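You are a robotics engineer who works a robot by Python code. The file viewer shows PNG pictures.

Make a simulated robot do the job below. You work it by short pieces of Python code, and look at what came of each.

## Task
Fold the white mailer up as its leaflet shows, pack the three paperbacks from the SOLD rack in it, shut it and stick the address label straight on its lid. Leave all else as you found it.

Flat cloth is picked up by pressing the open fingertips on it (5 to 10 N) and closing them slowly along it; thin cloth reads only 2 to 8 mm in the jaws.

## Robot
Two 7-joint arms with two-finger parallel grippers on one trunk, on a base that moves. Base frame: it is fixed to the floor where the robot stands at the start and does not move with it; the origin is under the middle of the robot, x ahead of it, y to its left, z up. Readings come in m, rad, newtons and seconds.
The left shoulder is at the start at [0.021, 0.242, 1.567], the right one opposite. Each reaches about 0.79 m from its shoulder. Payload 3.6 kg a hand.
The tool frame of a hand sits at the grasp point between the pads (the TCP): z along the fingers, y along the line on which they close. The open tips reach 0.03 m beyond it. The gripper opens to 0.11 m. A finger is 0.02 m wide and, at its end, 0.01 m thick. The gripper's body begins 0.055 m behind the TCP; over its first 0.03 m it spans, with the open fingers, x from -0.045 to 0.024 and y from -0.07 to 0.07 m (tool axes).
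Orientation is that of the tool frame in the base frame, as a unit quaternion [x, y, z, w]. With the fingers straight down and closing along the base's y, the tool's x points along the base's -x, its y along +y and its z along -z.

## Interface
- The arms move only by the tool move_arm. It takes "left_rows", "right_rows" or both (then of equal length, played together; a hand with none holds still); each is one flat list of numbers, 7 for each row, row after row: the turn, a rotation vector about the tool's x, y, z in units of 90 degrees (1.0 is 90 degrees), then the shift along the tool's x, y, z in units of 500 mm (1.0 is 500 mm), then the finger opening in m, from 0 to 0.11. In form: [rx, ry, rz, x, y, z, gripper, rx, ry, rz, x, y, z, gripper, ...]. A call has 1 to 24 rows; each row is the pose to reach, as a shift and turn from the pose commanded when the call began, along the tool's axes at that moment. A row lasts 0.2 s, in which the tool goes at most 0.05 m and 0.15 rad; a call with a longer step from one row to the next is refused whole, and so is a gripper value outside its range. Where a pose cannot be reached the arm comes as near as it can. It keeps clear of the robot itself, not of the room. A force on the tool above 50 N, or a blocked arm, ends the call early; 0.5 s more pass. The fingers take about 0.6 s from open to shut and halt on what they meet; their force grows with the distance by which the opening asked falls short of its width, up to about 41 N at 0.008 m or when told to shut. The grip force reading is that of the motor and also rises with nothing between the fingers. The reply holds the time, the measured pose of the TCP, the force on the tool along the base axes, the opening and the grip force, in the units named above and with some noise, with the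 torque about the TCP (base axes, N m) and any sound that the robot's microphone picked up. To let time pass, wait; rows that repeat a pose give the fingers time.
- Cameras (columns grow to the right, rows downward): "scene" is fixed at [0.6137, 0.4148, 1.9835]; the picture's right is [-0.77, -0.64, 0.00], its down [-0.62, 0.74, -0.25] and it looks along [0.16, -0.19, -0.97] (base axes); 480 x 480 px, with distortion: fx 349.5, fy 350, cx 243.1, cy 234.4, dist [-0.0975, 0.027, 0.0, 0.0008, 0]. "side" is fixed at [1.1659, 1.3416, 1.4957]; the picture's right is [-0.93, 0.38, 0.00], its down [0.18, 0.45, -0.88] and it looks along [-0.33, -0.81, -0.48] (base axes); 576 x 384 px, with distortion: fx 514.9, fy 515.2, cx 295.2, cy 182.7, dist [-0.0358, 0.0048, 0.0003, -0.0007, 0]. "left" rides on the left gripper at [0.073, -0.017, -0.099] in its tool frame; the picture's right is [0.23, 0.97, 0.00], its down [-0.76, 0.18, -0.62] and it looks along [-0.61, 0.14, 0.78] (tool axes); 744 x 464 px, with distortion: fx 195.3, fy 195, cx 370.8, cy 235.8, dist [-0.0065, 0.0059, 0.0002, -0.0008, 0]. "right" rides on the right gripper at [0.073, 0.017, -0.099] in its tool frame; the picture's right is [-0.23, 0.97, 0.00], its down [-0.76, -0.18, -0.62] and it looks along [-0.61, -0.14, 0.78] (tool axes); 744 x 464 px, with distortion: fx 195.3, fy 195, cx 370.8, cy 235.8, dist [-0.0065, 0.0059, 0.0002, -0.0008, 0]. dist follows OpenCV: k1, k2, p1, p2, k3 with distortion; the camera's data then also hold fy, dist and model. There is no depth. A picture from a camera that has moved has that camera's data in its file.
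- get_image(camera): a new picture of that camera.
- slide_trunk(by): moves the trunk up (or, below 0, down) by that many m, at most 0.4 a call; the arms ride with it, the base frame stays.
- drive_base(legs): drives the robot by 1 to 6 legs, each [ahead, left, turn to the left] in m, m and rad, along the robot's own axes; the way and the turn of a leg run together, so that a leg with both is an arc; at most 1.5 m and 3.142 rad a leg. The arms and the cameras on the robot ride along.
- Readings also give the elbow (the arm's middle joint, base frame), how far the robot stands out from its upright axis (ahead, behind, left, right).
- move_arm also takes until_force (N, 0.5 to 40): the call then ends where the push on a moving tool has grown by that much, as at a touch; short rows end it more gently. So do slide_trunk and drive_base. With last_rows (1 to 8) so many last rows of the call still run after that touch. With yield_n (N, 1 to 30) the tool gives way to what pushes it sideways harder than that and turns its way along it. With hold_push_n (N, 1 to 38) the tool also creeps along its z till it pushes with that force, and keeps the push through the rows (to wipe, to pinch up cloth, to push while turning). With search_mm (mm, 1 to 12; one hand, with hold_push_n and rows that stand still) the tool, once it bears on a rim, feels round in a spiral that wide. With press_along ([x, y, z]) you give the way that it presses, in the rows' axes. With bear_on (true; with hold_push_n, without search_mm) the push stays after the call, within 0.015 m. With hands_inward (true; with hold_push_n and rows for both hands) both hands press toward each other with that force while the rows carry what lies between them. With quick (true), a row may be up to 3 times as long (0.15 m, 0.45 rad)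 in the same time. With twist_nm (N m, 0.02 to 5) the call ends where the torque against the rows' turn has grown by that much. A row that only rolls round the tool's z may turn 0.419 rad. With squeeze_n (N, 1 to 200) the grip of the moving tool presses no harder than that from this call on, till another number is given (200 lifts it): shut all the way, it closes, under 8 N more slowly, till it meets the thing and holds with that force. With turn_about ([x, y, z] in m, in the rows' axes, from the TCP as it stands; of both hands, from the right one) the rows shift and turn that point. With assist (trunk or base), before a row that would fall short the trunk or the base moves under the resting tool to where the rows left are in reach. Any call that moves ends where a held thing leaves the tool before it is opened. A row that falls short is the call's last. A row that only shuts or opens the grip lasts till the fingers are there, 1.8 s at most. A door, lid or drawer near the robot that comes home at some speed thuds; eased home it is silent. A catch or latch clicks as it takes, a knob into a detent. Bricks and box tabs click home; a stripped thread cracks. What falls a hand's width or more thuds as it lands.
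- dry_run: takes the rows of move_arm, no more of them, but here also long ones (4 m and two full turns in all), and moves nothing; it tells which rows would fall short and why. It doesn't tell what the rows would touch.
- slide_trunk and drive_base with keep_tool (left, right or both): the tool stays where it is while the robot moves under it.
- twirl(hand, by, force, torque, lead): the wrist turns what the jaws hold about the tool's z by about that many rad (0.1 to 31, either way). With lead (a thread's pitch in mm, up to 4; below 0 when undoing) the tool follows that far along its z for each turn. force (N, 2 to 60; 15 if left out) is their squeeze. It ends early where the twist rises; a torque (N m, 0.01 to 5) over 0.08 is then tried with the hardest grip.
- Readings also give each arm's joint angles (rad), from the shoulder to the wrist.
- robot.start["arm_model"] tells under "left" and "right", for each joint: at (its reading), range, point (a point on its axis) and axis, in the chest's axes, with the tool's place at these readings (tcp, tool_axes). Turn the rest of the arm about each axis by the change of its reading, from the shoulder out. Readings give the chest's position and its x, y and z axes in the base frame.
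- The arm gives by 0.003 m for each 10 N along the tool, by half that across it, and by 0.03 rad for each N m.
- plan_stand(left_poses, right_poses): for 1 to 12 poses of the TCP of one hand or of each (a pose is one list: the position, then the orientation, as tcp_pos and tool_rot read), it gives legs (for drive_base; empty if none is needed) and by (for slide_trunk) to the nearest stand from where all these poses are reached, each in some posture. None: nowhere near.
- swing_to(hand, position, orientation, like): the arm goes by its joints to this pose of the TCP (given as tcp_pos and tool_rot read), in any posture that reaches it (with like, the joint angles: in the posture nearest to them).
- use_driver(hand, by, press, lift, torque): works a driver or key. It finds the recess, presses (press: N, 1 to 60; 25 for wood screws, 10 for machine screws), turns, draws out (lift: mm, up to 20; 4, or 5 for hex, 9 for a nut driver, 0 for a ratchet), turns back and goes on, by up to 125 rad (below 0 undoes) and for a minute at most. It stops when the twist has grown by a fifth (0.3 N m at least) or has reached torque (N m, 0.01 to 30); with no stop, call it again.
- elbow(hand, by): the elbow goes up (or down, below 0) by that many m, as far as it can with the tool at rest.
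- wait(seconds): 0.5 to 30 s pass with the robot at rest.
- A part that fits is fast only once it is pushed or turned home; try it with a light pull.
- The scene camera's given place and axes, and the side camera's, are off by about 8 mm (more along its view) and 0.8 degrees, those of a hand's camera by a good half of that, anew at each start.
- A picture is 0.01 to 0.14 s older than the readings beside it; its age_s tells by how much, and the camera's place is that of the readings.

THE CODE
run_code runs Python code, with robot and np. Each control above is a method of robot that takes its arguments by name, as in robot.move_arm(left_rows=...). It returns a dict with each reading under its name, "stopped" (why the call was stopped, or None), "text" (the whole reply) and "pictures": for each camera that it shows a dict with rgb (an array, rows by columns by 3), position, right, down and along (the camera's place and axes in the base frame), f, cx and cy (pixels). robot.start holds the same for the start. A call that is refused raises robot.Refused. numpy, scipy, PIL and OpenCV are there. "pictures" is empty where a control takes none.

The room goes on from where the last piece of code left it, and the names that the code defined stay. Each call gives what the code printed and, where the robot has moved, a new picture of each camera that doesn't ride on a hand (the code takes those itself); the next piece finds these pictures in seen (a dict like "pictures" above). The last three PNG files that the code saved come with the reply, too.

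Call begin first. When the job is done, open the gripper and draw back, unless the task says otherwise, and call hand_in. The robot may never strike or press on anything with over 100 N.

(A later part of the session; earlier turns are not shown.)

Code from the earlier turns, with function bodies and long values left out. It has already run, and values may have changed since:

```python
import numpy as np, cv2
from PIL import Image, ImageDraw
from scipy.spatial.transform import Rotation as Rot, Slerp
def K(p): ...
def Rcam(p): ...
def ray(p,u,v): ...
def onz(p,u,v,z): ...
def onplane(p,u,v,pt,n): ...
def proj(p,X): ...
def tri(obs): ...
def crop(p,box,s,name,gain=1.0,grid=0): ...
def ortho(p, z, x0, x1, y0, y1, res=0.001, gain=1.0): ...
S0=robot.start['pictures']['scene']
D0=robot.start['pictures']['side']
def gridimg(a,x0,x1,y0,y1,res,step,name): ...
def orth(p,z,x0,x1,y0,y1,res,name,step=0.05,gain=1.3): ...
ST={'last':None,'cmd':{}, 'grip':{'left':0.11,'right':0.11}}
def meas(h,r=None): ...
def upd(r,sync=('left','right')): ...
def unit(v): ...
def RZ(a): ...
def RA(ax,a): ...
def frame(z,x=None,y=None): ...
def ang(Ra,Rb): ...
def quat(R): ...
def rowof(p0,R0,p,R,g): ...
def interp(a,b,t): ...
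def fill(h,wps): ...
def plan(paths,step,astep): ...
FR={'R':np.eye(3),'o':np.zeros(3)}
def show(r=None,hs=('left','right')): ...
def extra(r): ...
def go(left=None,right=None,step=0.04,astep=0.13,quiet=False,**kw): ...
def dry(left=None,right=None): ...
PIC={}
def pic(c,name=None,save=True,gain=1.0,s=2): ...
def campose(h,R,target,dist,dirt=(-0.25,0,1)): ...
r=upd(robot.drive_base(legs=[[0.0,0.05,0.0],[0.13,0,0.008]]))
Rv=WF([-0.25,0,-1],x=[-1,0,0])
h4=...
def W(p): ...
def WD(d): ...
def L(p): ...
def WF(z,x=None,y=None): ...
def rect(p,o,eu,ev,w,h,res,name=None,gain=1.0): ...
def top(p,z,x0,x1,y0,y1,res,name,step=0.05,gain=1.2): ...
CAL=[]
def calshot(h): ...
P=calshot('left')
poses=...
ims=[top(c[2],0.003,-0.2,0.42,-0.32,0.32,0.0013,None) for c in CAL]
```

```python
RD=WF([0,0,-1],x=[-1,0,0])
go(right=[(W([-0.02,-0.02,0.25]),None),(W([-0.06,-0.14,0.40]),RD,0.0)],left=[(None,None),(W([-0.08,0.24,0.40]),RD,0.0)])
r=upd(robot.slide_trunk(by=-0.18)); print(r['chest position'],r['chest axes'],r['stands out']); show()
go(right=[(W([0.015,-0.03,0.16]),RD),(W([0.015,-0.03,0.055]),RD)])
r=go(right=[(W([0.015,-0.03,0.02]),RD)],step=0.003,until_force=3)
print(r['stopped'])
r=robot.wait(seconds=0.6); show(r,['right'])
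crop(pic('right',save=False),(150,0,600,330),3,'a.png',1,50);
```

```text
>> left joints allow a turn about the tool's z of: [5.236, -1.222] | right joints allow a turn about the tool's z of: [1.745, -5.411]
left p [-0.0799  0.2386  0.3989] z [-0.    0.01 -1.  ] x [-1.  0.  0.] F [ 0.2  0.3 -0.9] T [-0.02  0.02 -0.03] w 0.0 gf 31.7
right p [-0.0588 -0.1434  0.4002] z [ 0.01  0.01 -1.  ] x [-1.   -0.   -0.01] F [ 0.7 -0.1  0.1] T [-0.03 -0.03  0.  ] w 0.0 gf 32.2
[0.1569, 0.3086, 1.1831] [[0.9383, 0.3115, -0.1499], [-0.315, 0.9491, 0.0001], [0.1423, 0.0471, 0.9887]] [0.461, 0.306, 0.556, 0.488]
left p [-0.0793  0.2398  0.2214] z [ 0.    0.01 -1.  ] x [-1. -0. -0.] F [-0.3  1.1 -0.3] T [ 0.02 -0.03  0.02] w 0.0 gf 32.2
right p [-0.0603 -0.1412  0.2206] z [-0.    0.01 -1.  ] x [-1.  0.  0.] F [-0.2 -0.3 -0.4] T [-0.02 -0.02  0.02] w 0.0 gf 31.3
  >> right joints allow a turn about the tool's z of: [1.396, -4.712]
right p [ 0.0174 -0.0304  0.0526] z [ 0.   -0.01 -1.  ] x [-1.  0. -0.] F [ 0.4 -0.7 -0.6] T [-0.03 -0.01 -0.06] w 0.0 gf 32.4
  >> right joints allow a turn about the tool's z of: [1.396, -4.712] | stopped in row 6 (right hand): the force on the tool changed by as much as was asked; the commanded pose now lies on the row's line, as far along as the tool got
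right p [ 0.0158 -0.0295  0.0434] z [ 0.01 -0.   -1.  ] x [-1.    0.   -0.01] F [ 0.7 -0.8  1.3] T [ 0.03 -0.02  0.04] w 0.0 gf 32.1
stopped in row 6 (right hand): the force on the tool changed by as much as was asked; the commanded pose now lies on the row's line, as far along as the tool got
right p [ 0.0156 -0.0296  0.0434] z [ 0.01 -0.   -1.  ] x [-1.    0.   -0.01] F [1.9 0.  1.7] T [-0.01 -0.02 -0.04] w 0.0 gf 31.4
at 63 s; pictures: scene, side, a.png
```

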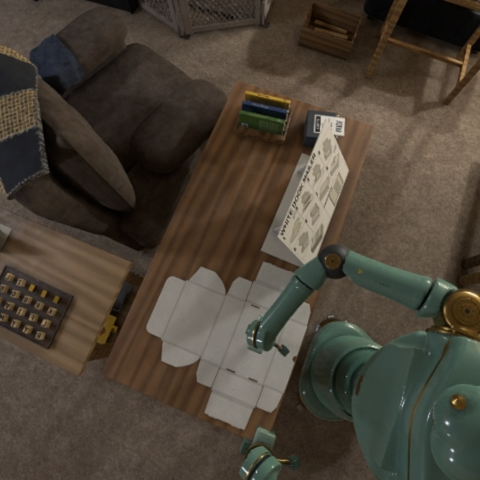

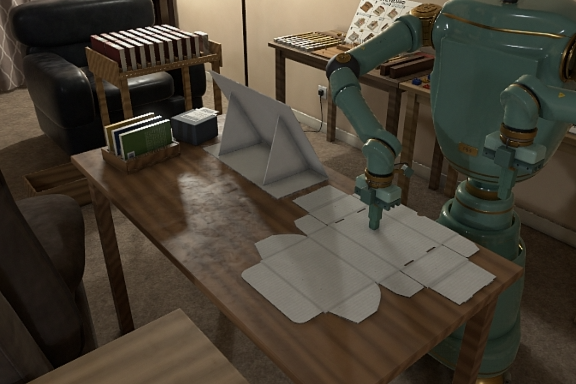

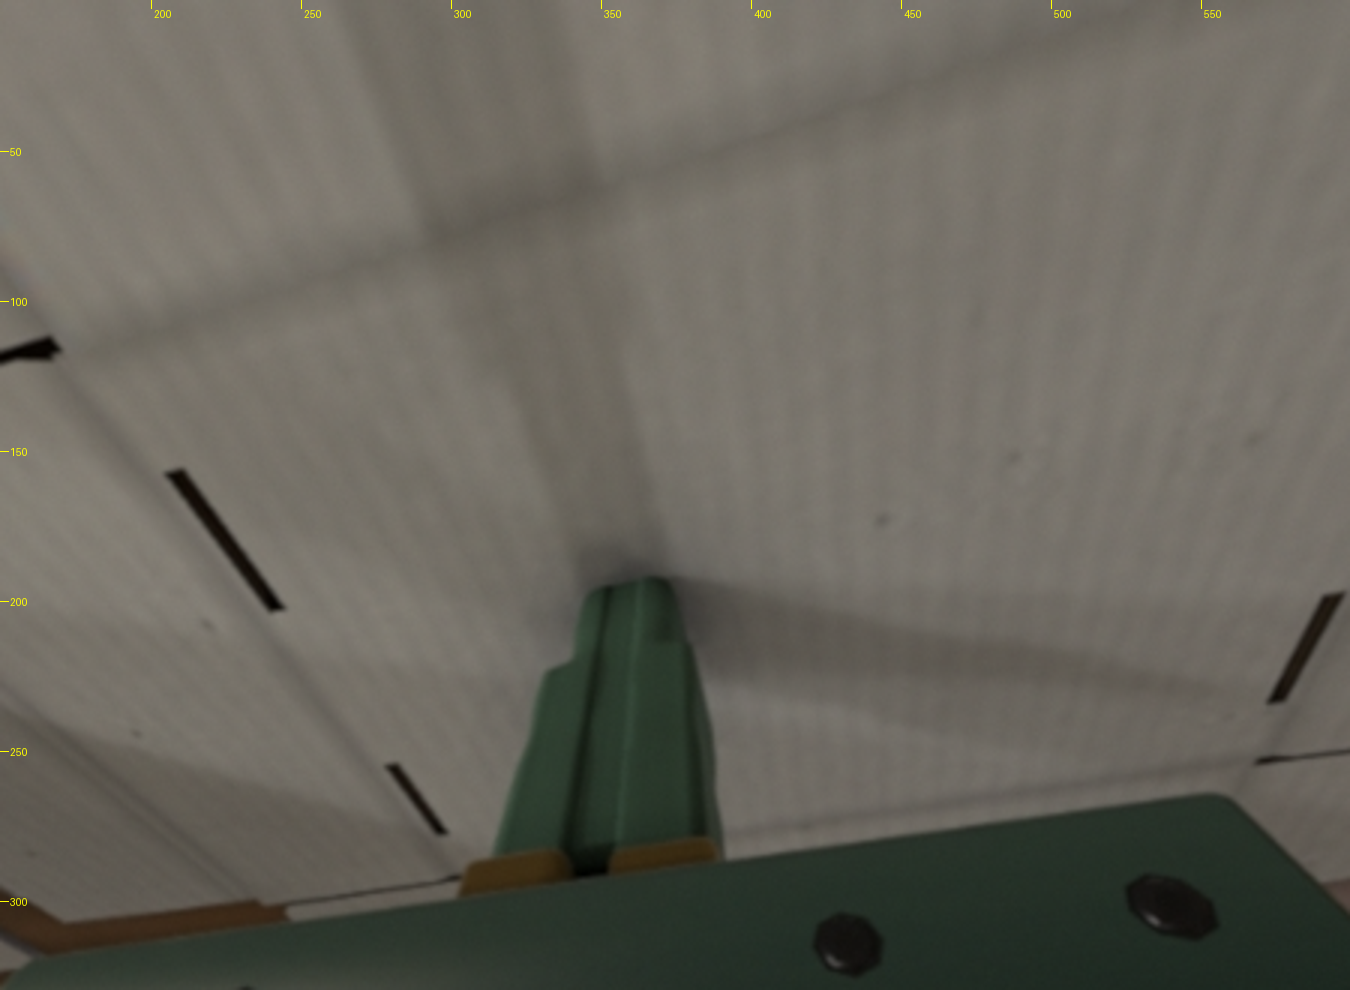

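```python
calshot('right')
go(right=[(W([0.015,-0.03,0.08]),RD)],quiet=True); calshot('right')
go(right=[(W([-0.02,-0.05,0.12]),WF([-0.3,0,-1],x=[-1,0,0]))],quiet=True); calshot('right')
go(right=[(W([0.14,-0.03,0.12]),WF([0.0,0,-1],x=[-1,0,0]))],quiet=True); calshot('right')
go(right=[(W([-0.06,-0.16,0.22]),RD)],quiet=True)
def touch(h,p,R,z1,f=3):
    go(**{h:[(W(p),R)]},quiet=True)
    r=go(**{h:[(W([p[0],p[1],z1]),R)]},step=0.003,until_force=f,quiet=True)
    r=robot.wait(seconds=0.6); ST['last']=r; show(r,[h])
go(left=[(W([0.14,0.25,0.15]),RD)],quiet=True)
touch('left',[0.14,0.25,0.055],RD,0.02); calshot('left')
go(left=[(W([0.14,0.25,0.09]),RD)],quiet=True)
go(left=[(W([0.015,0.05,0.09]),RD)],quiet=True); calshot('left')
touch('left',[0.015,0.05,0.055],RD,0.02); calshot('left')
go(left=[(W([0.015,0.05,0.09]),RD),(W([0.15,0.05,0.12]),RD)],quiet=True); calshot('left')
go(left=[(W([0.25,0.05,0.2]),WF([0.15,0,-1],x=[-1,0,0]),0.11)],quiet=False); P=calshot('left')
top(P,0.0134,0.05,0.45,-0.25,0.25,0.0004,'t1.png');
```

```text
>> right joints allow a turn about the tool's z of: [1.571, -4.712]
  >> right joints allow a turn about the tool's z of: [1.92, -5.236]
  >> right joints allow a turn about the tool's z of: [1.92, -4.189]
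  >> right joints allow a turn about the tool's z of: [1.571, -5.585]
  >> left joints allow a turn about the tool's z of: [4.189, -1.92]
  >> left joints allow a turn about the tool's z of: [3.84, -2.094]
  >> left joints allow a turn about the tool's z of: [3.84, -2.094] | stopped in row 7 (left hand): the force on the tool changed by as much as was asked; the commanded pose now lies on the row's line, as far along as the tool got
left p [0.1415 0.2491 0.0402] z [ 0.  0. -1.] x [-1.  0. -0.] F [-0.5  0.2  0.1] T [ 0.   -0.02 -0.03] w 0.0 gf 32.0
  >> left joints allow a turn about the tool's z of: [4.014, -1.92]
  >> left joints allow a turn about the tool's z of: [4.712, -1.222]
  >> left joints allow a turn about the tool's z of: [4.712, -1.222]
  >> left joints allow a turn about the tool's z of: [4.538, -1.222] | stopped in row 6 (left hand): the force on the tool changed by as much as was asked; the commanded pose now lies on the row's line, as far along as the tool got
left p [0.0158 0.0499 0.043 ] z [-0.  0. -1.] x [-1.  0.  0.] F [ 0.  -1.3  0.9] T [-0.06 -0.02 -0.04] w 0.0 gf 31.6
  >> left joints allow a turn about the tool's z of: [4.189, -1.745]
  off left 0.0058 0.005
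  >> left hand out of reach, approached as far as the arm can: row 2 (row 2: the arm is stretched; short by 0.025 m and 0.035 rad) | left joints allow a turn about the tool's z of: [4.014, -2.094]
  off left 0.092 0.101
left p [0.1768 0.0489 0.1444] z [ 0.05 -0.   -1.  ] x [-1.   -0.   -0.05] F [-0.2 -0.3  0.1] T [-0.04  0.   -0.04] w 0.1097 gf 0.1
at 87 s; pictures: scene, side, t1.png
```

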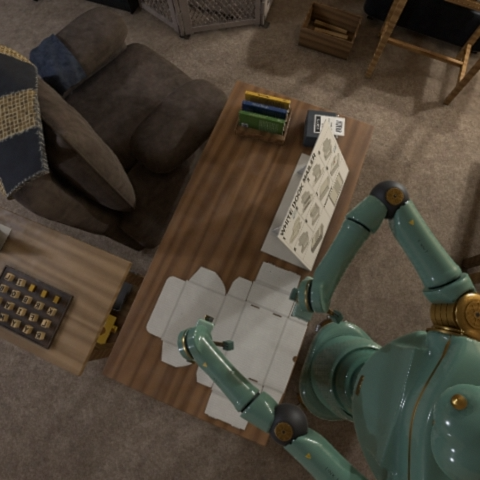

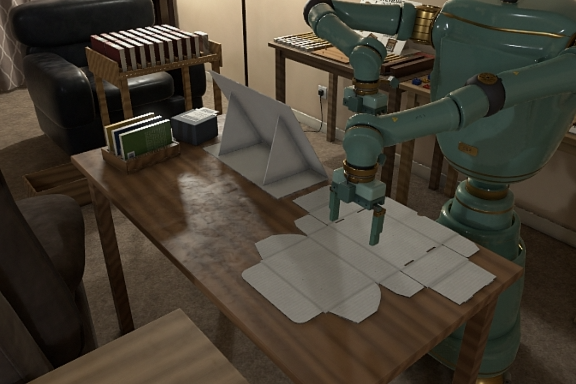

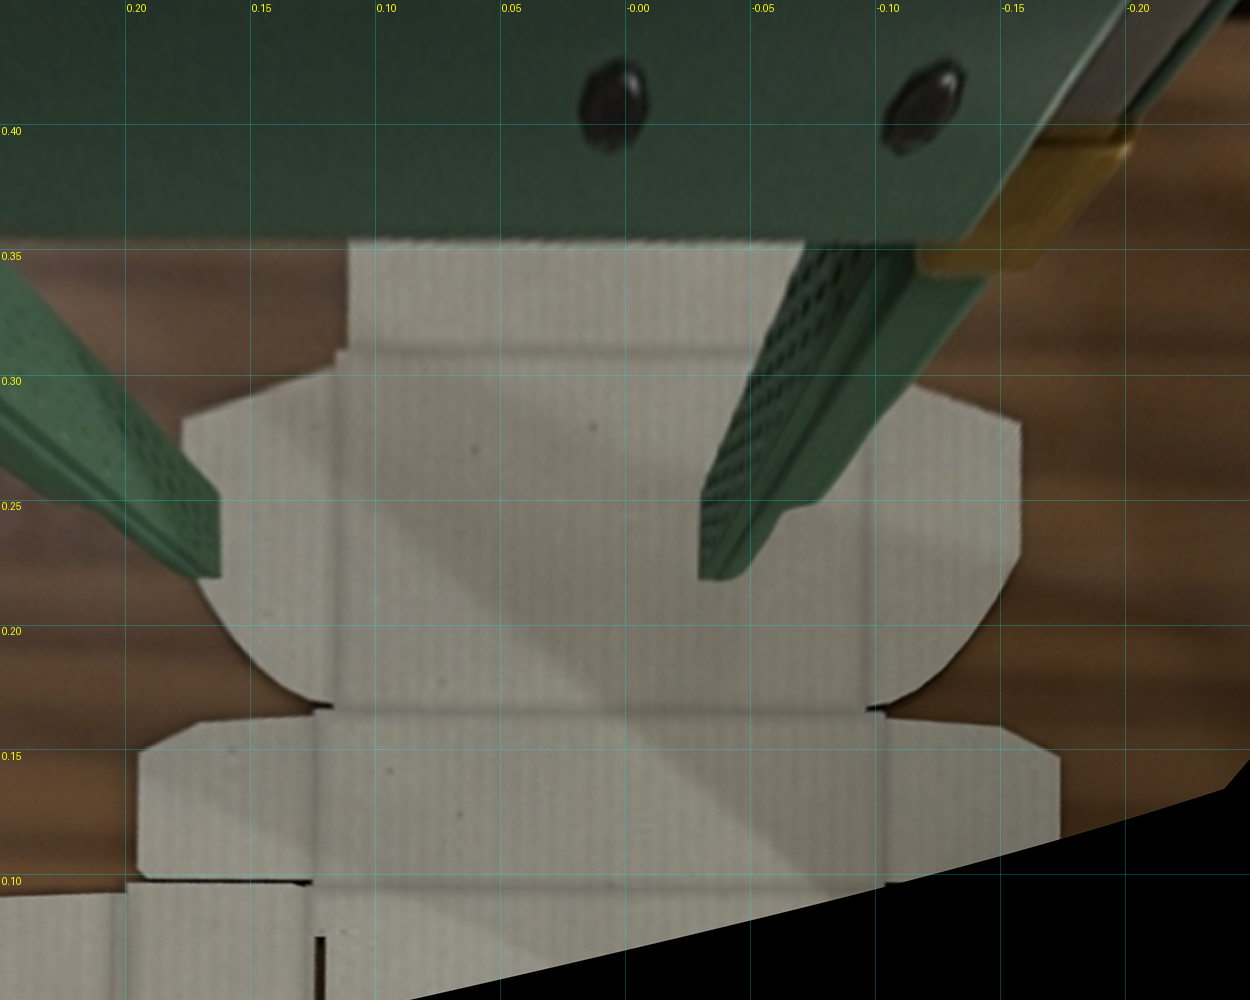

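```python
FR['o']=np.array([0.55,0.435,0.7602])
ZT=0.003
res=0.0005; x0,x1,y0,y1=-0.2,0.42,-0.32,0.32
ORT=[top(c[2],ZT,x0,x1,y0,y1,res,None) for c in CAL]
def o2L(u,v): return np.array([x1-v*res,y1-u*res,ZT])
def L2o(p): return ((y1-p[1])/res,(x1-p[0])/res)
gridimg(ORT[4],x0,x1,y0,y1,res,0.05,'t1.png'); gridimg(ORT[0],x0,x1,y0,y1,res,0.05,'t2.png'); gridimg(ORT[10],x0,x1,y0,y1,res,0.05,'t3.png')
print(len(CAL),[c[0] for c in CAL])
```

```text
<string>:9: RuntimeWarning: overflow encountered in cast
21 ['left', 'left', 'left', 'left', 'left', 'left', 'right', 'right', 'right', 'right', 'right', 'right', 'right', 'right', 'right', 'right', 'left', 'left', 'left', 'left', 'left']
at 87 s; pictures: t1.png, t2.png, t3.png
```

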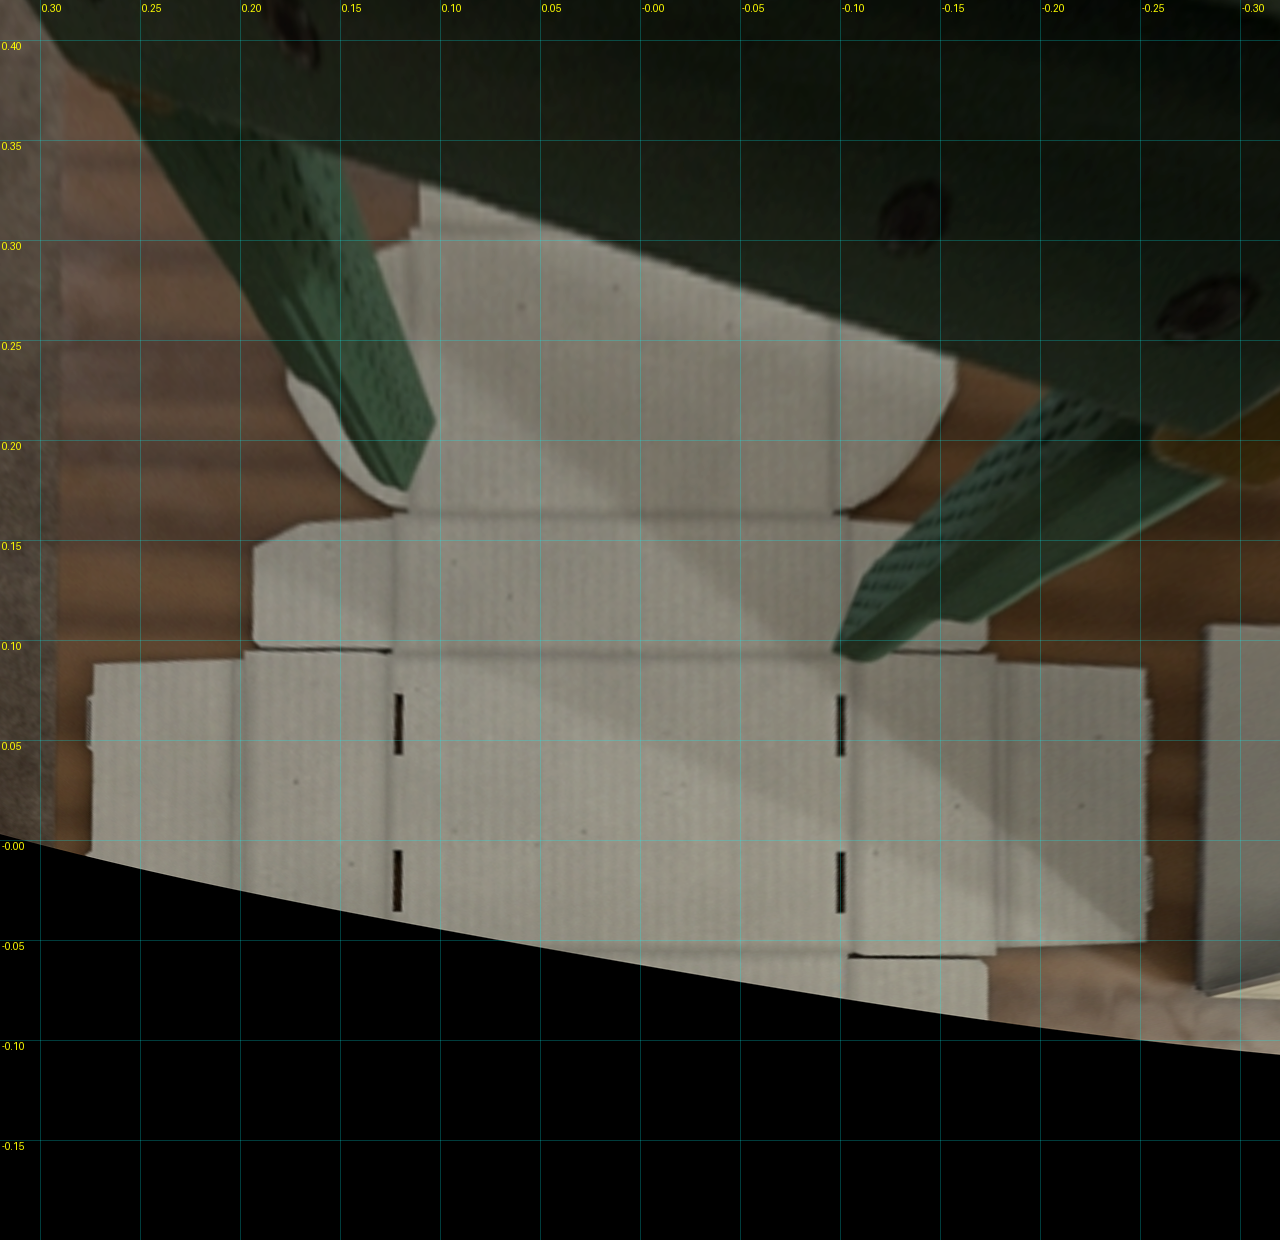

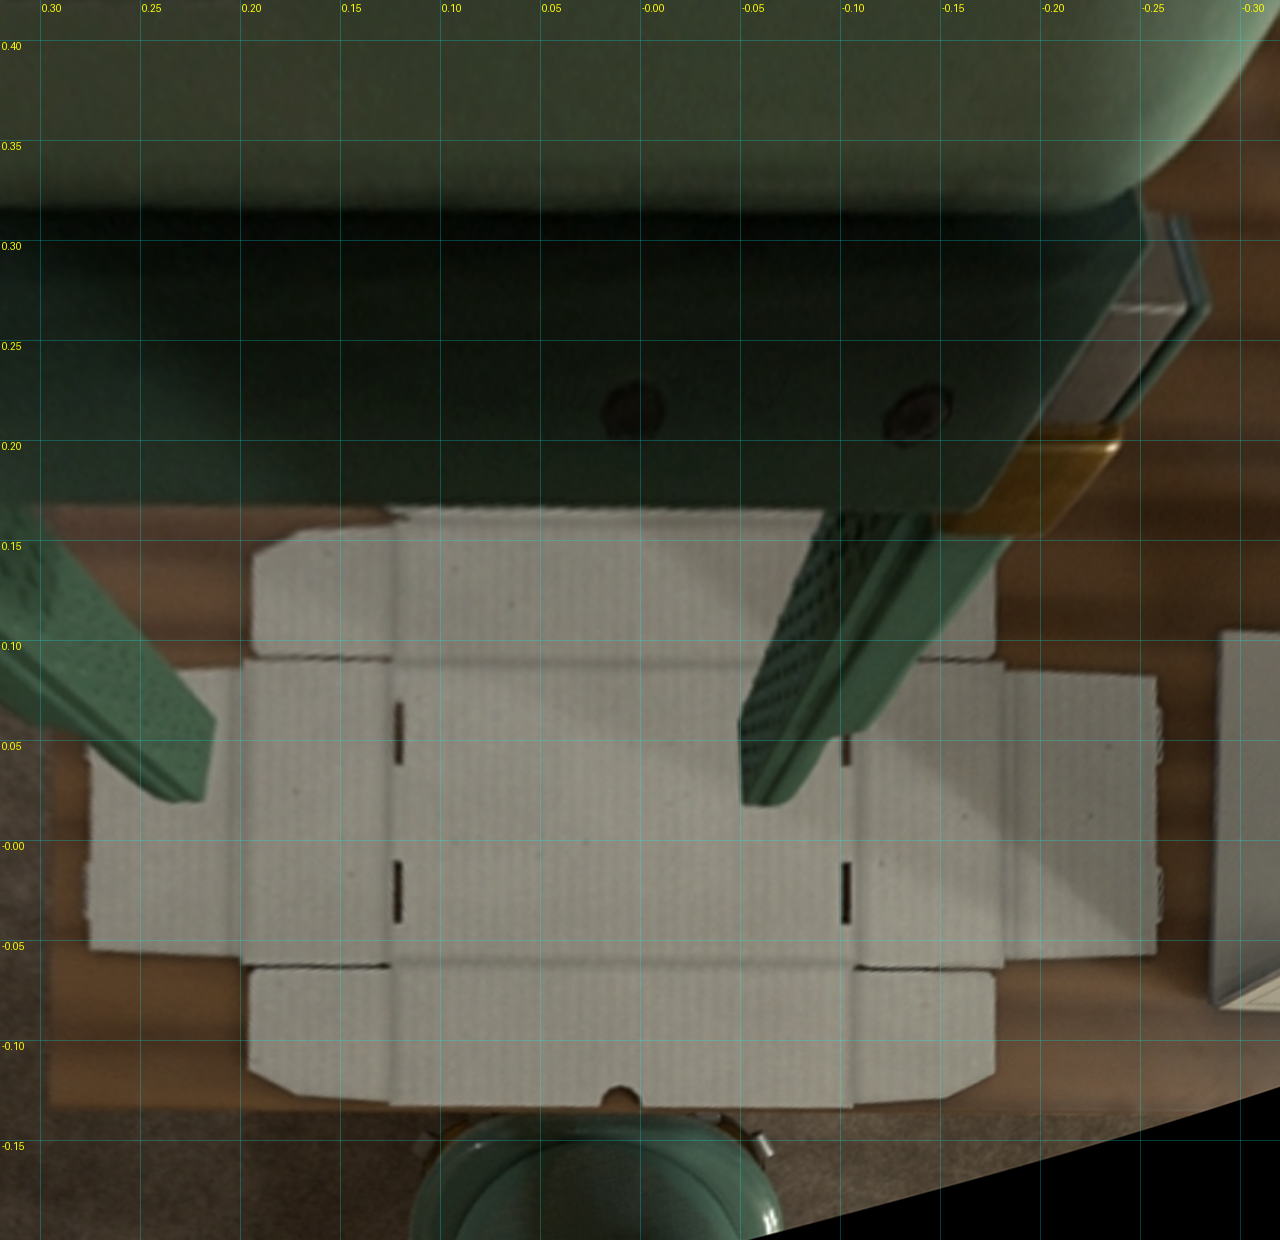

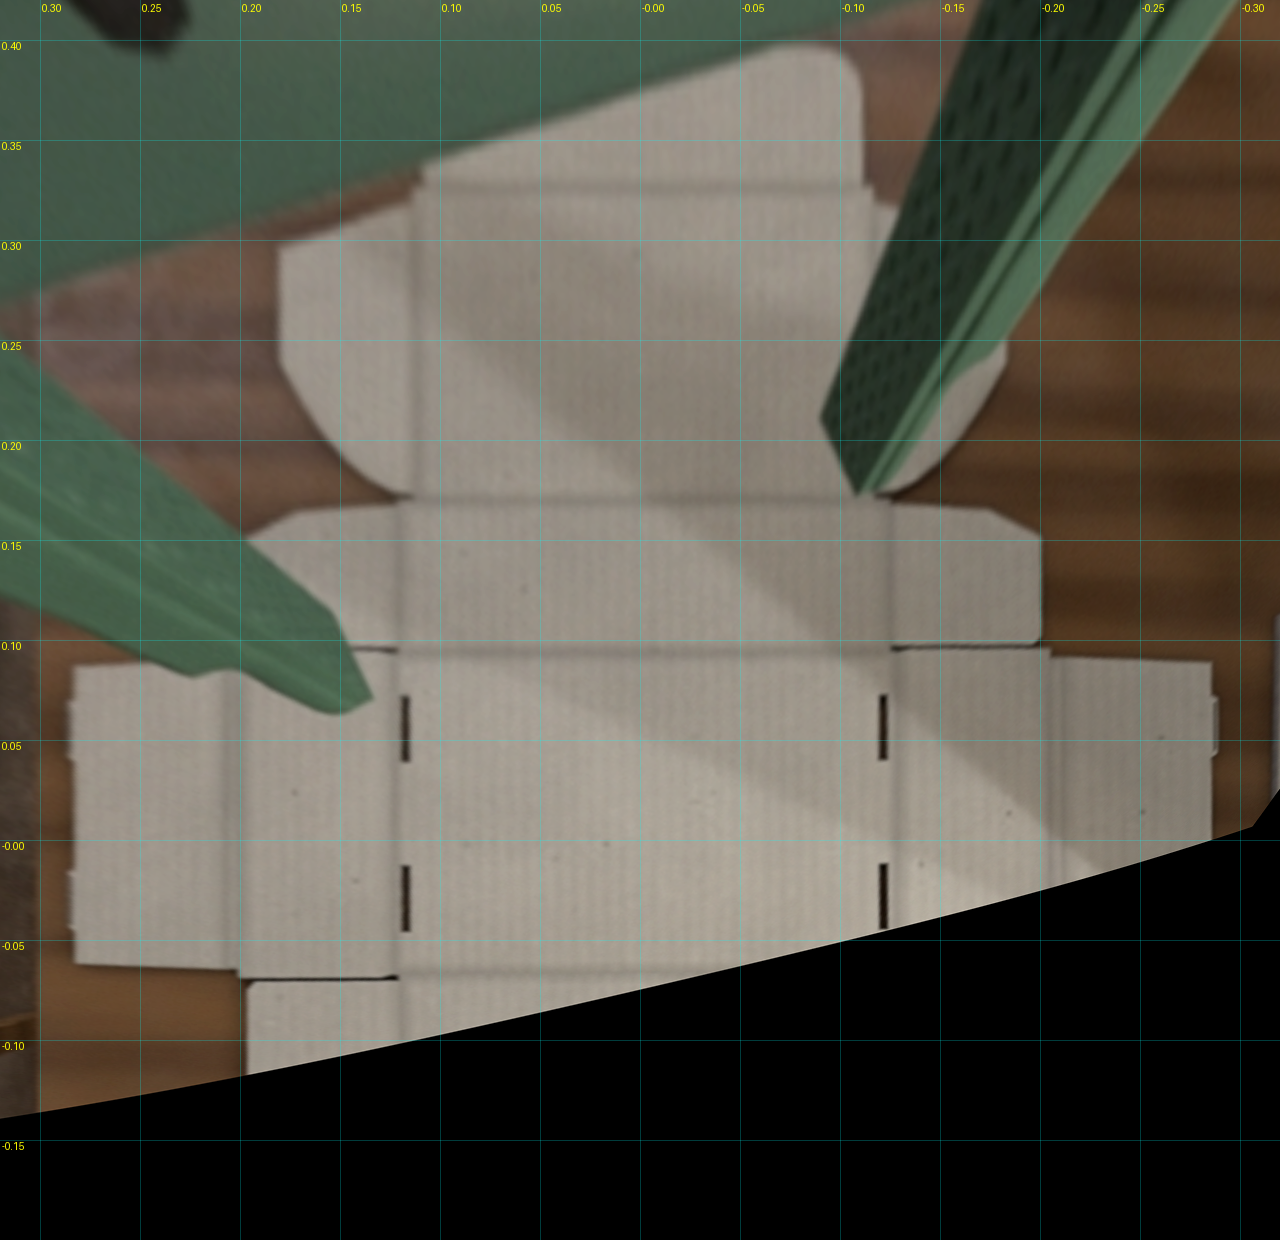

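```python
from scipy.optimize import least_squares
# features: (ref image, ortho px u, v, half-size)
FE=[(4,398,724,48),(4,398,881,48),(4,840,725,48),(4,840,882,48),(4,244,652,30),(4,996,654,30),(4,1146,670,30),(4,94,665,30),(4,1146,941,30),(4,996,957,30),(4,254,548,30),(4,400,513,30),(4,842,513,30),(0,620,1095,36),(0,248,1070,30),(0,995,1073,30),(0,243,965,30),(0,90,948,30),(4,390,651,26),(4,850,956,26),(0,388,966,26),(10,1040,536,30),(10,278,247,30),(10,872,188,26),(10,415,188,26)]
G=[cv2.GaussianBlur(cv2.cvtColor(o,cv2.COLOR_RGB2GRAY).astype(np.float32),(0,0),1.2) for o in ORT]
def match(G,FE,sr,thr):
    OBS=[]
    for j,(ri,u,v,s) in enumerate(FE):
        T=G[ri][v-s:v+s+1,u-s:u+s+1]
        for i,g in enumerate(G):
            a0=max(0,v-s-sr);b0=max(0,u-s-sr)
            sub=g[a0:v+s+sr+1,b0:u+s+sr+1]
            m=cv2.matchTemplate(sub,T,cv2.TM_CCOEFF_NORMED); _,mx,_,(bx,by)=cv2.minMaxLoc(m)
            if mx>thr and 0<bx<m.shape[1]-1 and 0<by<m.shape[0]-1:
                dx=0.5*(m[by,bx-1]-m[by,bx+1])/(m[by,bx-1]-2*mx+m[by,bx+1]); dy=0.5*(m[by-1,bx]-m[by+1,bx])/(m[by-1,bx]-2*mx+m[by+1,bx])
                OBS.append((i,j,b0+bx+dx+s,a0+by+dy+s))
    return OBS
OBS=match(G,FE,66,0.9); print(len(OBS),np.bincount([o[0] for o in OBS]))
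PX=[proj(CAL[i][2],W(o2L(u,v)))[0] for i,j,u,v in OBS]
def corr(p,d):
    q=dict(p); Rc=Rcam(p); q['position']=np.array(p['position'])+Rc@d[:3]; Rn=Rc@Rot.from_rotvec(d[3:6]).as_matrix()
    q['right'],q['down'],q['along']=Rn[:,0],Rn[:,1],Rn[:,2]; return q
def solve(OBS,PX,xinit=None):
    I=np.array([o[0] for o in OBS]);J=np.array([o[1] for o in OBS]);PXa=np.array(PX)
    def f(x):
        pts=np.array([W([a,b,ZT]) for a,b in x[12:].reshape(-1,2)]); out=np.zeros((len(OBS),2))
        for i in set(I):
            q=corr(CAL[i][2],x[:6] if CAL[i][0]=='left' else x[6:12]); k=I==i
            out[k]=proj(q,pts[J[k]])-PXa[k]
        return np.r_[out.ravel(),x[:12]/np.array([.02]*3+[.03]*3+[.02]*3+[.03]*3)]
    xi=np.r_[np.zeros(12),np.array([o2L(u,v)[:2] for _,u,v,_ in FE]).ravel()] if xinit is None else xinit
    s=least_squares(f,xi,loss='cauchy',f_scale=1.0,x_scale=0.01); e=np.linalg.norm(s.fun[:-12].reshape(-1,2),axis=1)
    print('left',s.x[:6],'right',s.x[6:12],'median',np.median(e),'n>2',(e>2).sum())
    print([round(float(np.median(e[I==i])),2) for i in sorted(set(I))])
    return s.x
xs=solve(OBS,PX)
print(xs[12:].reshape(-1,2))
```

```text
297 [16 16 13 13 20 18 18 17 15 16 16 17 13 13 12 11  6 14 10 12 11]
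left [-0.0018  0.004  -0.0065 -0.0062 -0.0028 -0.0068] right [ 0.0075 -0.0005  0.0138  0.0039 -0.007  -0.0005] median 0.8890101403559505 n>2 83
[0.24, 1.23, 0.89, 0.67, 0.91, 0.68, 0.52, 1.32, 0.55, 0.6, 1.3, 0.52, 1.78, 0.73, 1.12, 0.63, 1.67, 1.59, 59.15, 1.5, 1.44]
[[ 0.0596  0.1204]
 [-0.0242  0.1194]
 [ 0.0604 -0.1089]
 [-0.021  -0.1091]
 [ 0.0963  0.1997]
 [ 0.0979 -0.1899]
 [ 0.09   -0.2686]
 [ 0.0892  0.2765]
 [-0.0512 -0.2682]
 [-0.06   -0.1902]
 [ 0.1504  0.1951]
 [ 0.1684  0.1174]
 [ 0.1703 -0.1093]
 [-0.1244  0.0053]
 [-0.1129  0.1956]
 [-0.1125 -0.1858]
 [-0.0594  0.1985]
 [-0.051   0.2767]
 [ 0.0976  0.1247]
 [-0.0593 -0.1144]
 [-0.0597  0.1248]
 [ 0.1511 -0.1854]
 [ 0.2894  0.1794]
 [ 0.3185 -0.1052]
 [ 0.3172  0.1145]]
at 87 s; pictures: none, as the robot has not moved
```

```python
import warnings; warnings.filterwarnings('ignore')
DC={'left':xs[:6],'right':xs[6:12]}
for it in range(2):
    CC=[corr(c[2],DC[c[0]]) for c in CAL]
    ORT=[top(c,ZT,x0,x1,y0,y1,res,None) for c in CC]
    G=[cv2.GaussianBlur(cv2.cvtColor(o,cv2.COLOR_RGB2GRAY).astype(np.float32),(0,0),1.2) for o in ORT]
    pts=xs[12:].reshape(-1,2)
    FE=[(ri,int(round(L2o(p)[0])),int(round(L2o(p)[1])),s) for (ri,u,v,s),p in zip(FE,pts)]
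    OBS=match(G,FE,10,0.88); print(len(OBS),np.bincount([o[0] for o in OBS]))
    PX=[proj(CC[i],W(o2L(u,v)))[0] for i,j,u,v in OBS]
    xs=solve(OBS,PX,xs); DC={'left':xs[:6],'right':xs[6:12]}
print(xs[12:].reshape(-1,2))
CC=[corr(c[2],DC[c[0]]) for c in CAL]
ORT=[top(c,ZT,x0,x1,y0,y1,res,None) for c in CC]
A_=np.array(ORT,float); wh=(A_[...,0]>A_[...,1]*0.98)&(A_.sum(-1)>20)
A_[~wh]=np.nan
med=np.nan_to_num(np.nanmedian(A_,0)).astype(np.uint8)
gridimg(med,x0,x1,y0,y1,res,0.05,'t1.png')
```

```text
228 [16 12  8 10 16 15 16 11  9 13 12 11  7 11 12  9  4 11  9  8  8]
left [-0.0025  0.0039 -0.0066 -0.0069 -0.0014 -0.0058] right [ 0.0076 -0.0006  0.014   0.0032 -0.0072  0.    ] median 0.6390097737836371 n>2 12
[0.19, 0.82, 0.64, 0.54, 0.62, 0.71, 0.44, 1.05, 0.46, 0.47, 0.77, 0.43, 0.71, 0.5, 0.88, 0.6, 2.07, 1.69, 1.05, 1.26, 0.92]
229 [16 12  8 10 16 15 16 11  9 13 12 11  8 11 12  9  4 11  9  8  8]
left [-0.0026  0.004  -0.0066 -0.0068 -0.0015 -0.0058] right [ 0.0076 -0.0005  0.0139  0.0032 -0.0074  0.    ] median 0.6387928219279018 n>2 13
[0.17, 0.82, 0.66, 0.54, 0.62, 0.69, 0.45, 1.08, 0.48, 0.49, 0.77, 0.43, 0.65, 0.52, 0.86, 0.57, 2.21, 1.79, 1.02, 1.26, 0.88]
[[ 0.0603  0.1209]
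 [-0.0241  0.1196]
 [ 0.0614 -0.1111]
 [-0.021  -0.111 ]
 [ 0.0974  0.2006]
 [ 0.0991 -0.1929]
 [ 0.0903 -0.272 ]
 [ 0.09    0.2782]
 [-0.0522 -0.2713]
 [-0.0612 -0.1931]
 [ 0.1524  0.1962]
 [ 0.1686  0.1175]
 [ 0.1714 -0.1114]
 [-0.1237  0.0055]
 [-0.1122  0.1965]
 [-0.1117 -0.1861]
 [-0.0595  0.1993]
 [-0.0504  0.2773]
 [ 0.0993  0.1246]
 [-0.0599 -0.1166]
 [-0.0595  0.1252]
 [ 0.1511 -0.1839]
 [ 0.2913  0.1805]
 [ 0.3195 -0.1049]
 [ 0.3176  0.1163]]
at 87 s; pictures: t1.png
```

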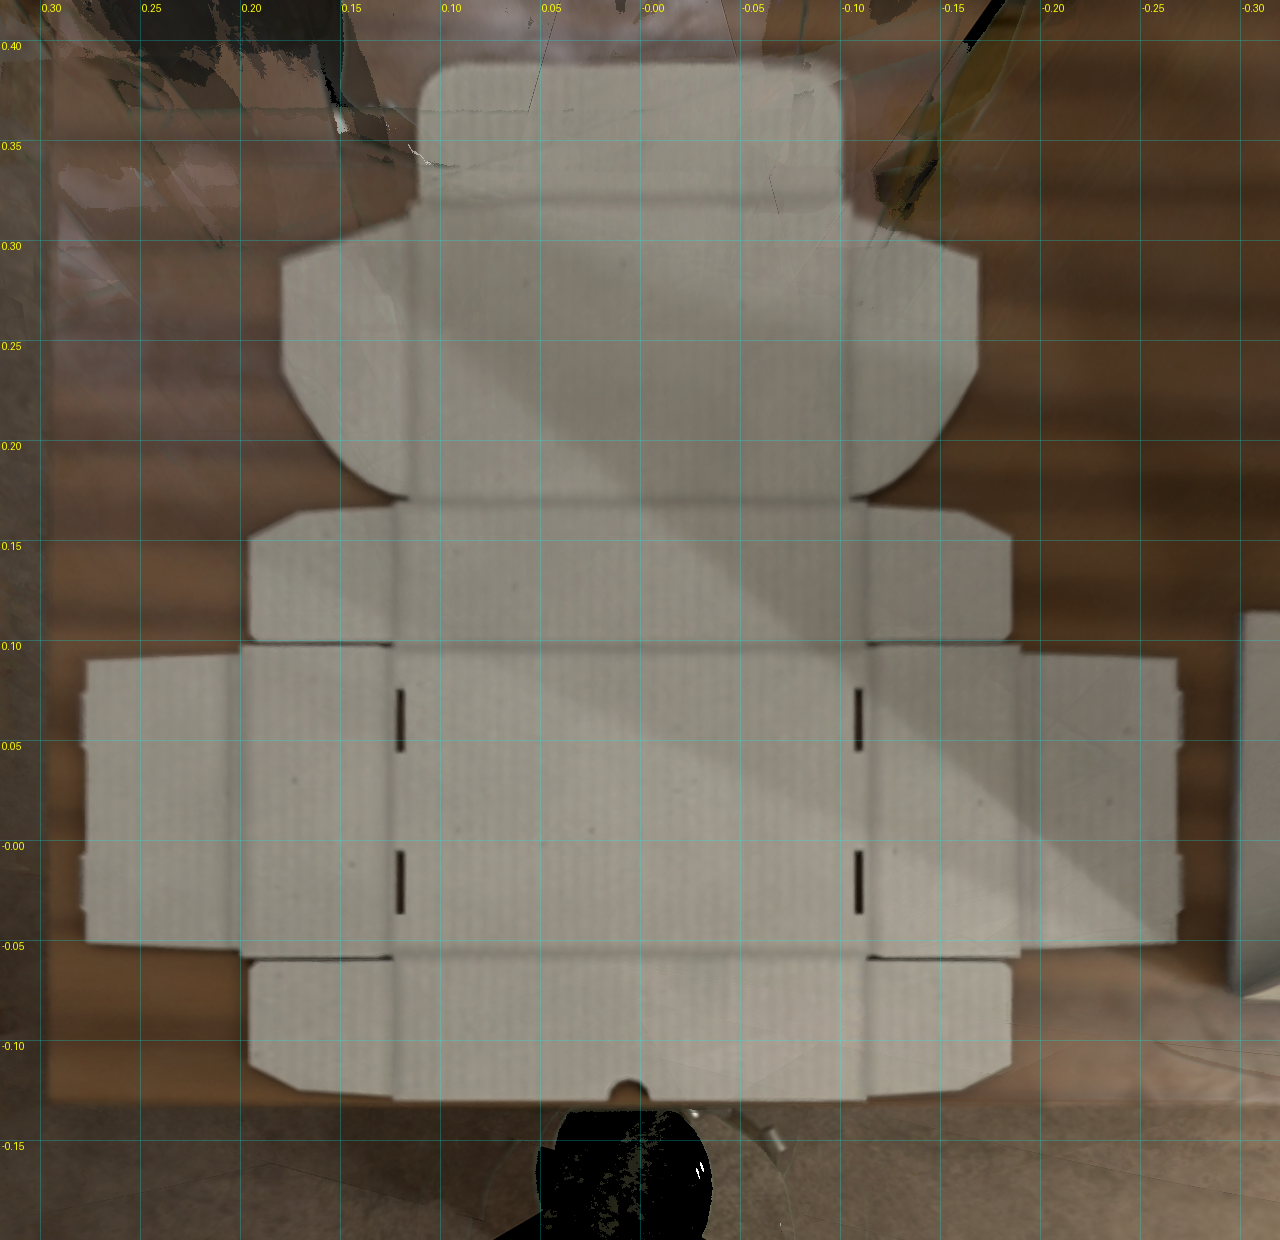

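```python
FR['o']=W([0.0195,0.005,0.0])
h5=r'''
def corr(p,d):
    q=dict(p); Rc=Rcam(p); q['position']=np.array(p['position'])+Rc@d[:3]; Rn=Rc@Rot.from_rotvec(d[3:6]).as_matrix()
    q['right'],q['down'],q['along']=Rn[:,0],Rn[:,1],Rn[:,2]; return q
def pic(c,name=None,save=False,gain=1.0,s=2):
    p=corr(robot.get_image(camera=c)['pictures'][c],DC[c]); PIC[name or c]=p
    if save: crop(p,(0,0,p['rgb'].shape[1],p['rgb'].shape[0]),s,(name or c)+'.png',gain,50)
    return p
a_=0.0755; H_=0.0745
# panel: parent, hinge point, hinge axis (positive = fold up), outline in flat coordinates
PAN={'base':(None,None,None,[(-a_,-.121),(-a_,.121),(a_,.121),(a_,-.121)]),
 'F':('base',(-a_,0),(0,1,0),[(-a_,-.118),(-.1495,-.118),(-.1495,-.01),(-.1395,0),(-.1495,.01),(-.1495,.118),(-a_,.118)]),
 'B':('base',(a_,0),(0,-1,0),[(a_,-.118),(.1505,-.118),(.1505,.118),(a_,.118)]),
 'lid':('B',(.1505,0),(0,-1,0),[(.1505,-.110),(.2995,-.110),(.2995,.110),(.1505,.110)]),
 'T':('lid',(.2995,0),(0,-1,0),[(.2995,-.106),(.35,-.106),(.363,-.100),(.3685,-.088),(.3685,.088),(.363,.100),(.35,.106),(.2995,.106)])}
for nm,s in (('L',1),('R',-1)):
    PAN['eF'+nm]=('F',(0,s*.118),(s,0,0),[(-.080,s*.118),(-.080,s*.191),(-.1315,s*.191),(-.1445,s*.166),(-.1475,s*.118)])
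    PAN['eB'+nm]=('B',(0,s*.118),(s,0,0),[(.080,s*.118),(.080,s*.191),(.1315,s*.191),(.1445,s*.166),(.1475,s*.118)])
    PAN['S'+nm]=('base',(0,s*.121),(s,0,0),[(-.078,s*.121),(-.078,s*.195),(.078,s*.195),(.078,s*.121)])
    PAN['M'+nm]=('S'+nm,(0,s*.195),(s,0,0),[(-.074,s*.195),(-.074,s*.2015),(.074,s*.2015),(.074,s*.195)])
    PAN['I'+nm]=('M'+nm,(0,s*.2015),(s,0,0),[(-.074,s*.2015),(-.071,s*.273),(-.054,s*.273),(-.054,s*.276),(-.026,s*.276),(-.026,s*.273),(.026,s*.273),(.026,s*.276),(.054,s*.276),(.054,s*.273),(.071,s*.273),(.074,s*.2015)])
    PAN['d'+nm]=('lid',(0,s*.110),(s,0,0),[(.152,s*.110),(.157,s*.128),(.173,s*.146),(.195,s*.162),(.216,s*.174),(.271,s*.174),(.292,s*.110)])
BX={'x':0.,'y':0.,'yaw':0.,'z':0.,'pitch':0.,'roll':0.}
for k in PAN:
    if k!='base': BX[k]=0.
ZH=0.0015
def ptf(k,B=None):
    B=B or BX; par,hp,ax,_=PAN[k]
    if par is None: return RZ(B['yaw'])@RA([0,1,0],B['pitch'])@RA([1,0,0],B['roll']),np.array([B['x'],B['y'],B['z']])
    R,t=ptf(par,B); h=np.array([hp[0],hp[1],ZH]); Rk=RA(ax,B[k]); return R@Rk,t+R@(h-Rk@h)
def ppt(k,x,y,z=ZH,B=None):
    R,t=ptf(k,B); return R@np.array([x,y,z])+t
def outline(k,B=None,z=ZH): return np.array([ppt(k,x,y,z,B) for x,y in PAN[k][3]])
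def overlay(p,box=None,s=2,name='ov.png',B=None,gain=1.2,keys=None,pts=None,alpha=130):
    box=box or (0,0,p['rgb'].shape[1],p['rgb'].shape[0]); im=crop(p,box,s,'_tmp.jpg',gain,50 if s<4 else 20); d=ImageDraw.Draw(im,'RGBA'); Rc=Rcam(p)
    def line(a,b,col):
        X=np.array([W(a+(b-a)*t) for t in np.linspace(0,1,8)]); c=(X-p['position'])@Rc
        ok=(c[:,2]>0.01)&(np.hypot(c[:,0],c[:,1])<2.4*c[:,2]); uv=(proj(p,X)-np.array(box[:2])+.5)*s
        for i in range(7):
            if ok[i] and ok[i+1]: d.line([*uv[i],*uv[i+1]],fill=col,width=1)
    for k in (PAN if keys is None else keys):
        o=outline(k,B)
        for i in range(len(o)): line(o[i],o[(i+1)%len(o)],(255,0,0,alpha))
    if keys is None or 'base' in keys:
        for sx in (1,-1):
            for sy in (1,-1): line(ppt('base',sx*.025,sy*.1145,.003,B),ppt('base',sx*.056,sy*.1145,.003,B),(0,255,255,200))
    for q in (pts or []):
        u,v=(proj(p,W(q))[0]-np.array(box[:2])+.5)*s; d.ellipse([u-3,v-3,u+3,v+3],outline='cyan')
    if name: im.save(name)
    return im
'''
open('helper.py','a').write(h5); exec(h5)
DC['scene']=np.zeros(6); DC['side']=np.zeros(6)
# match synthetic template to fixed cameras
res=0.001; X0,X1,Y0,Y1=-0.25,0.45,-0.36,0.36
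def tmpl():
    im=Image.new('L',(int(0.72/res)*4,int(0.70/res)*4),70); d=ImageDraw.Draw(im)
    f=lambda x,y:((Y1-y)/res*4+1.5,(X1-x)/res*4+1.5)
    for k in PAN: d.polygon([f(*q) for q in PAN[k][3]],fill=170)
    for sx in (1,-1):
        for sy in (1,-1): d.line([f(sx*.025,sy*.1145),f(sx*.056,sy*.1145)],fill=20,width=16)
    return cv2.GaussianBlur(np.array(im.resize((im.width//4,im.height//4),Image.BOX),np.float32),(0,0),2)
TM=tmpl()
fp=[(s*.0405,t*.1145) for s in (1,-1) for t in (1,-1)]+[(s*.071,t*.273) for s in (1,-1) for t in (1,-1)]+[(s*.135,t*.186) for s in (1,-1) for t in (1,-1)]+[(.271,t*.174) for t in (1,-1)]+[(.363,t*.1) for t in (1,-1)]+[(.152,t*.125) for t in (1,-1)]
for c,P0 in (('scene',S0),('side',D0)):
    for it,sr in enumerate((32,10,6)):
        q=corr(P0,DC[c]); g=top(q,0.003,X0,X1,Y0,Y1,res,None)[...,2].astype(np.float32); PXs=[];PTs=[]
        for x,y in fp:
            u=int(round((Y1-y)/res));v=int(round((X1-x)/res)); s=28
            m=cv2.matchTemplate(g[v-s-sr:v+s+sr+1,u-s-sr:u+s+sr+1],TM[v-s:v+s+1,u-s:u+s+1],cv2.TM_CCOEFF_NORMED); _,mx,_,(bx,by)=cv2.minMaxLoc(m)
            if mx>0.6: PXs.append(proj(q,W([x-(by-sr)*res,y-(bx-sr)*res,.003]))[0]); PTs.append(W([x,y,.003]))
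        f=lambda d:np.r_[(proj(corr(P0,d),np.array(PTs))-np.array(PXs)).ravel()/0.4,d/np.array([.008,.008,.016,.012,.012,.012])]
        s_=least_squares(f,DC[c],loss='soft_l1',x_scale=0.01); DC[c]=s_.x
    print(c,len(PTs),DC[c],np.abs(s_.fun[:-6]).mean()*0.4)
S0c=corr(S0,DC['scene']); D0c=corr(D0,DC['side'])
overlay(S0c,(120,230,340,450),5,'ov1.png'); overlay(D0c,(220,160,540,340),4,'ov2.png')
for n,a,b in [('table far-right',(238,81),(71,155)),('leaf A',(278,236),(291,107)),('leaf B',(328,119),(209,70)),('leaf C',(311,270),(327,178))]:
    X,e=tri([(S0c,*a),(D0c,*b)]); print(n,L(X),e)
np.save('DC.npy',DC,allow_pickle=True); print(FR)
```

```text
scene 18 [-0.0038 -0.0053 -0.0132  0.0068 -0.0116  0.0075] 0.14334365446429193
side 18 [-0.0036  0.0057 -0.0083 -0.0018  0.0012 -0.0061] 0.21619033297676538
table far-right [ 0.4415 -0.9547  0.0003] [0.0023, 0.0023]
leaf A [ 0.0478 -0.3075  0.2614] [0.0024, 0.0024]
leaf B [ 0.0322 -0.7326  0.2589] [0.0001, 0.0001]
leaf C [-0.0992 -0.3073  0.0003] [0.0022, 0.0022]
{'R': array([[ 0.9511, -0.309 ,  0.    ],
       [ 0.309 ,  0.9511,  0.    ],
       [ 0.    ,  0.    ,  1.    ]]), 'o': array([0.567 , 0.4458, 0.7602])}
at 87 s; pictures: ov1.png, ov2.png
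```

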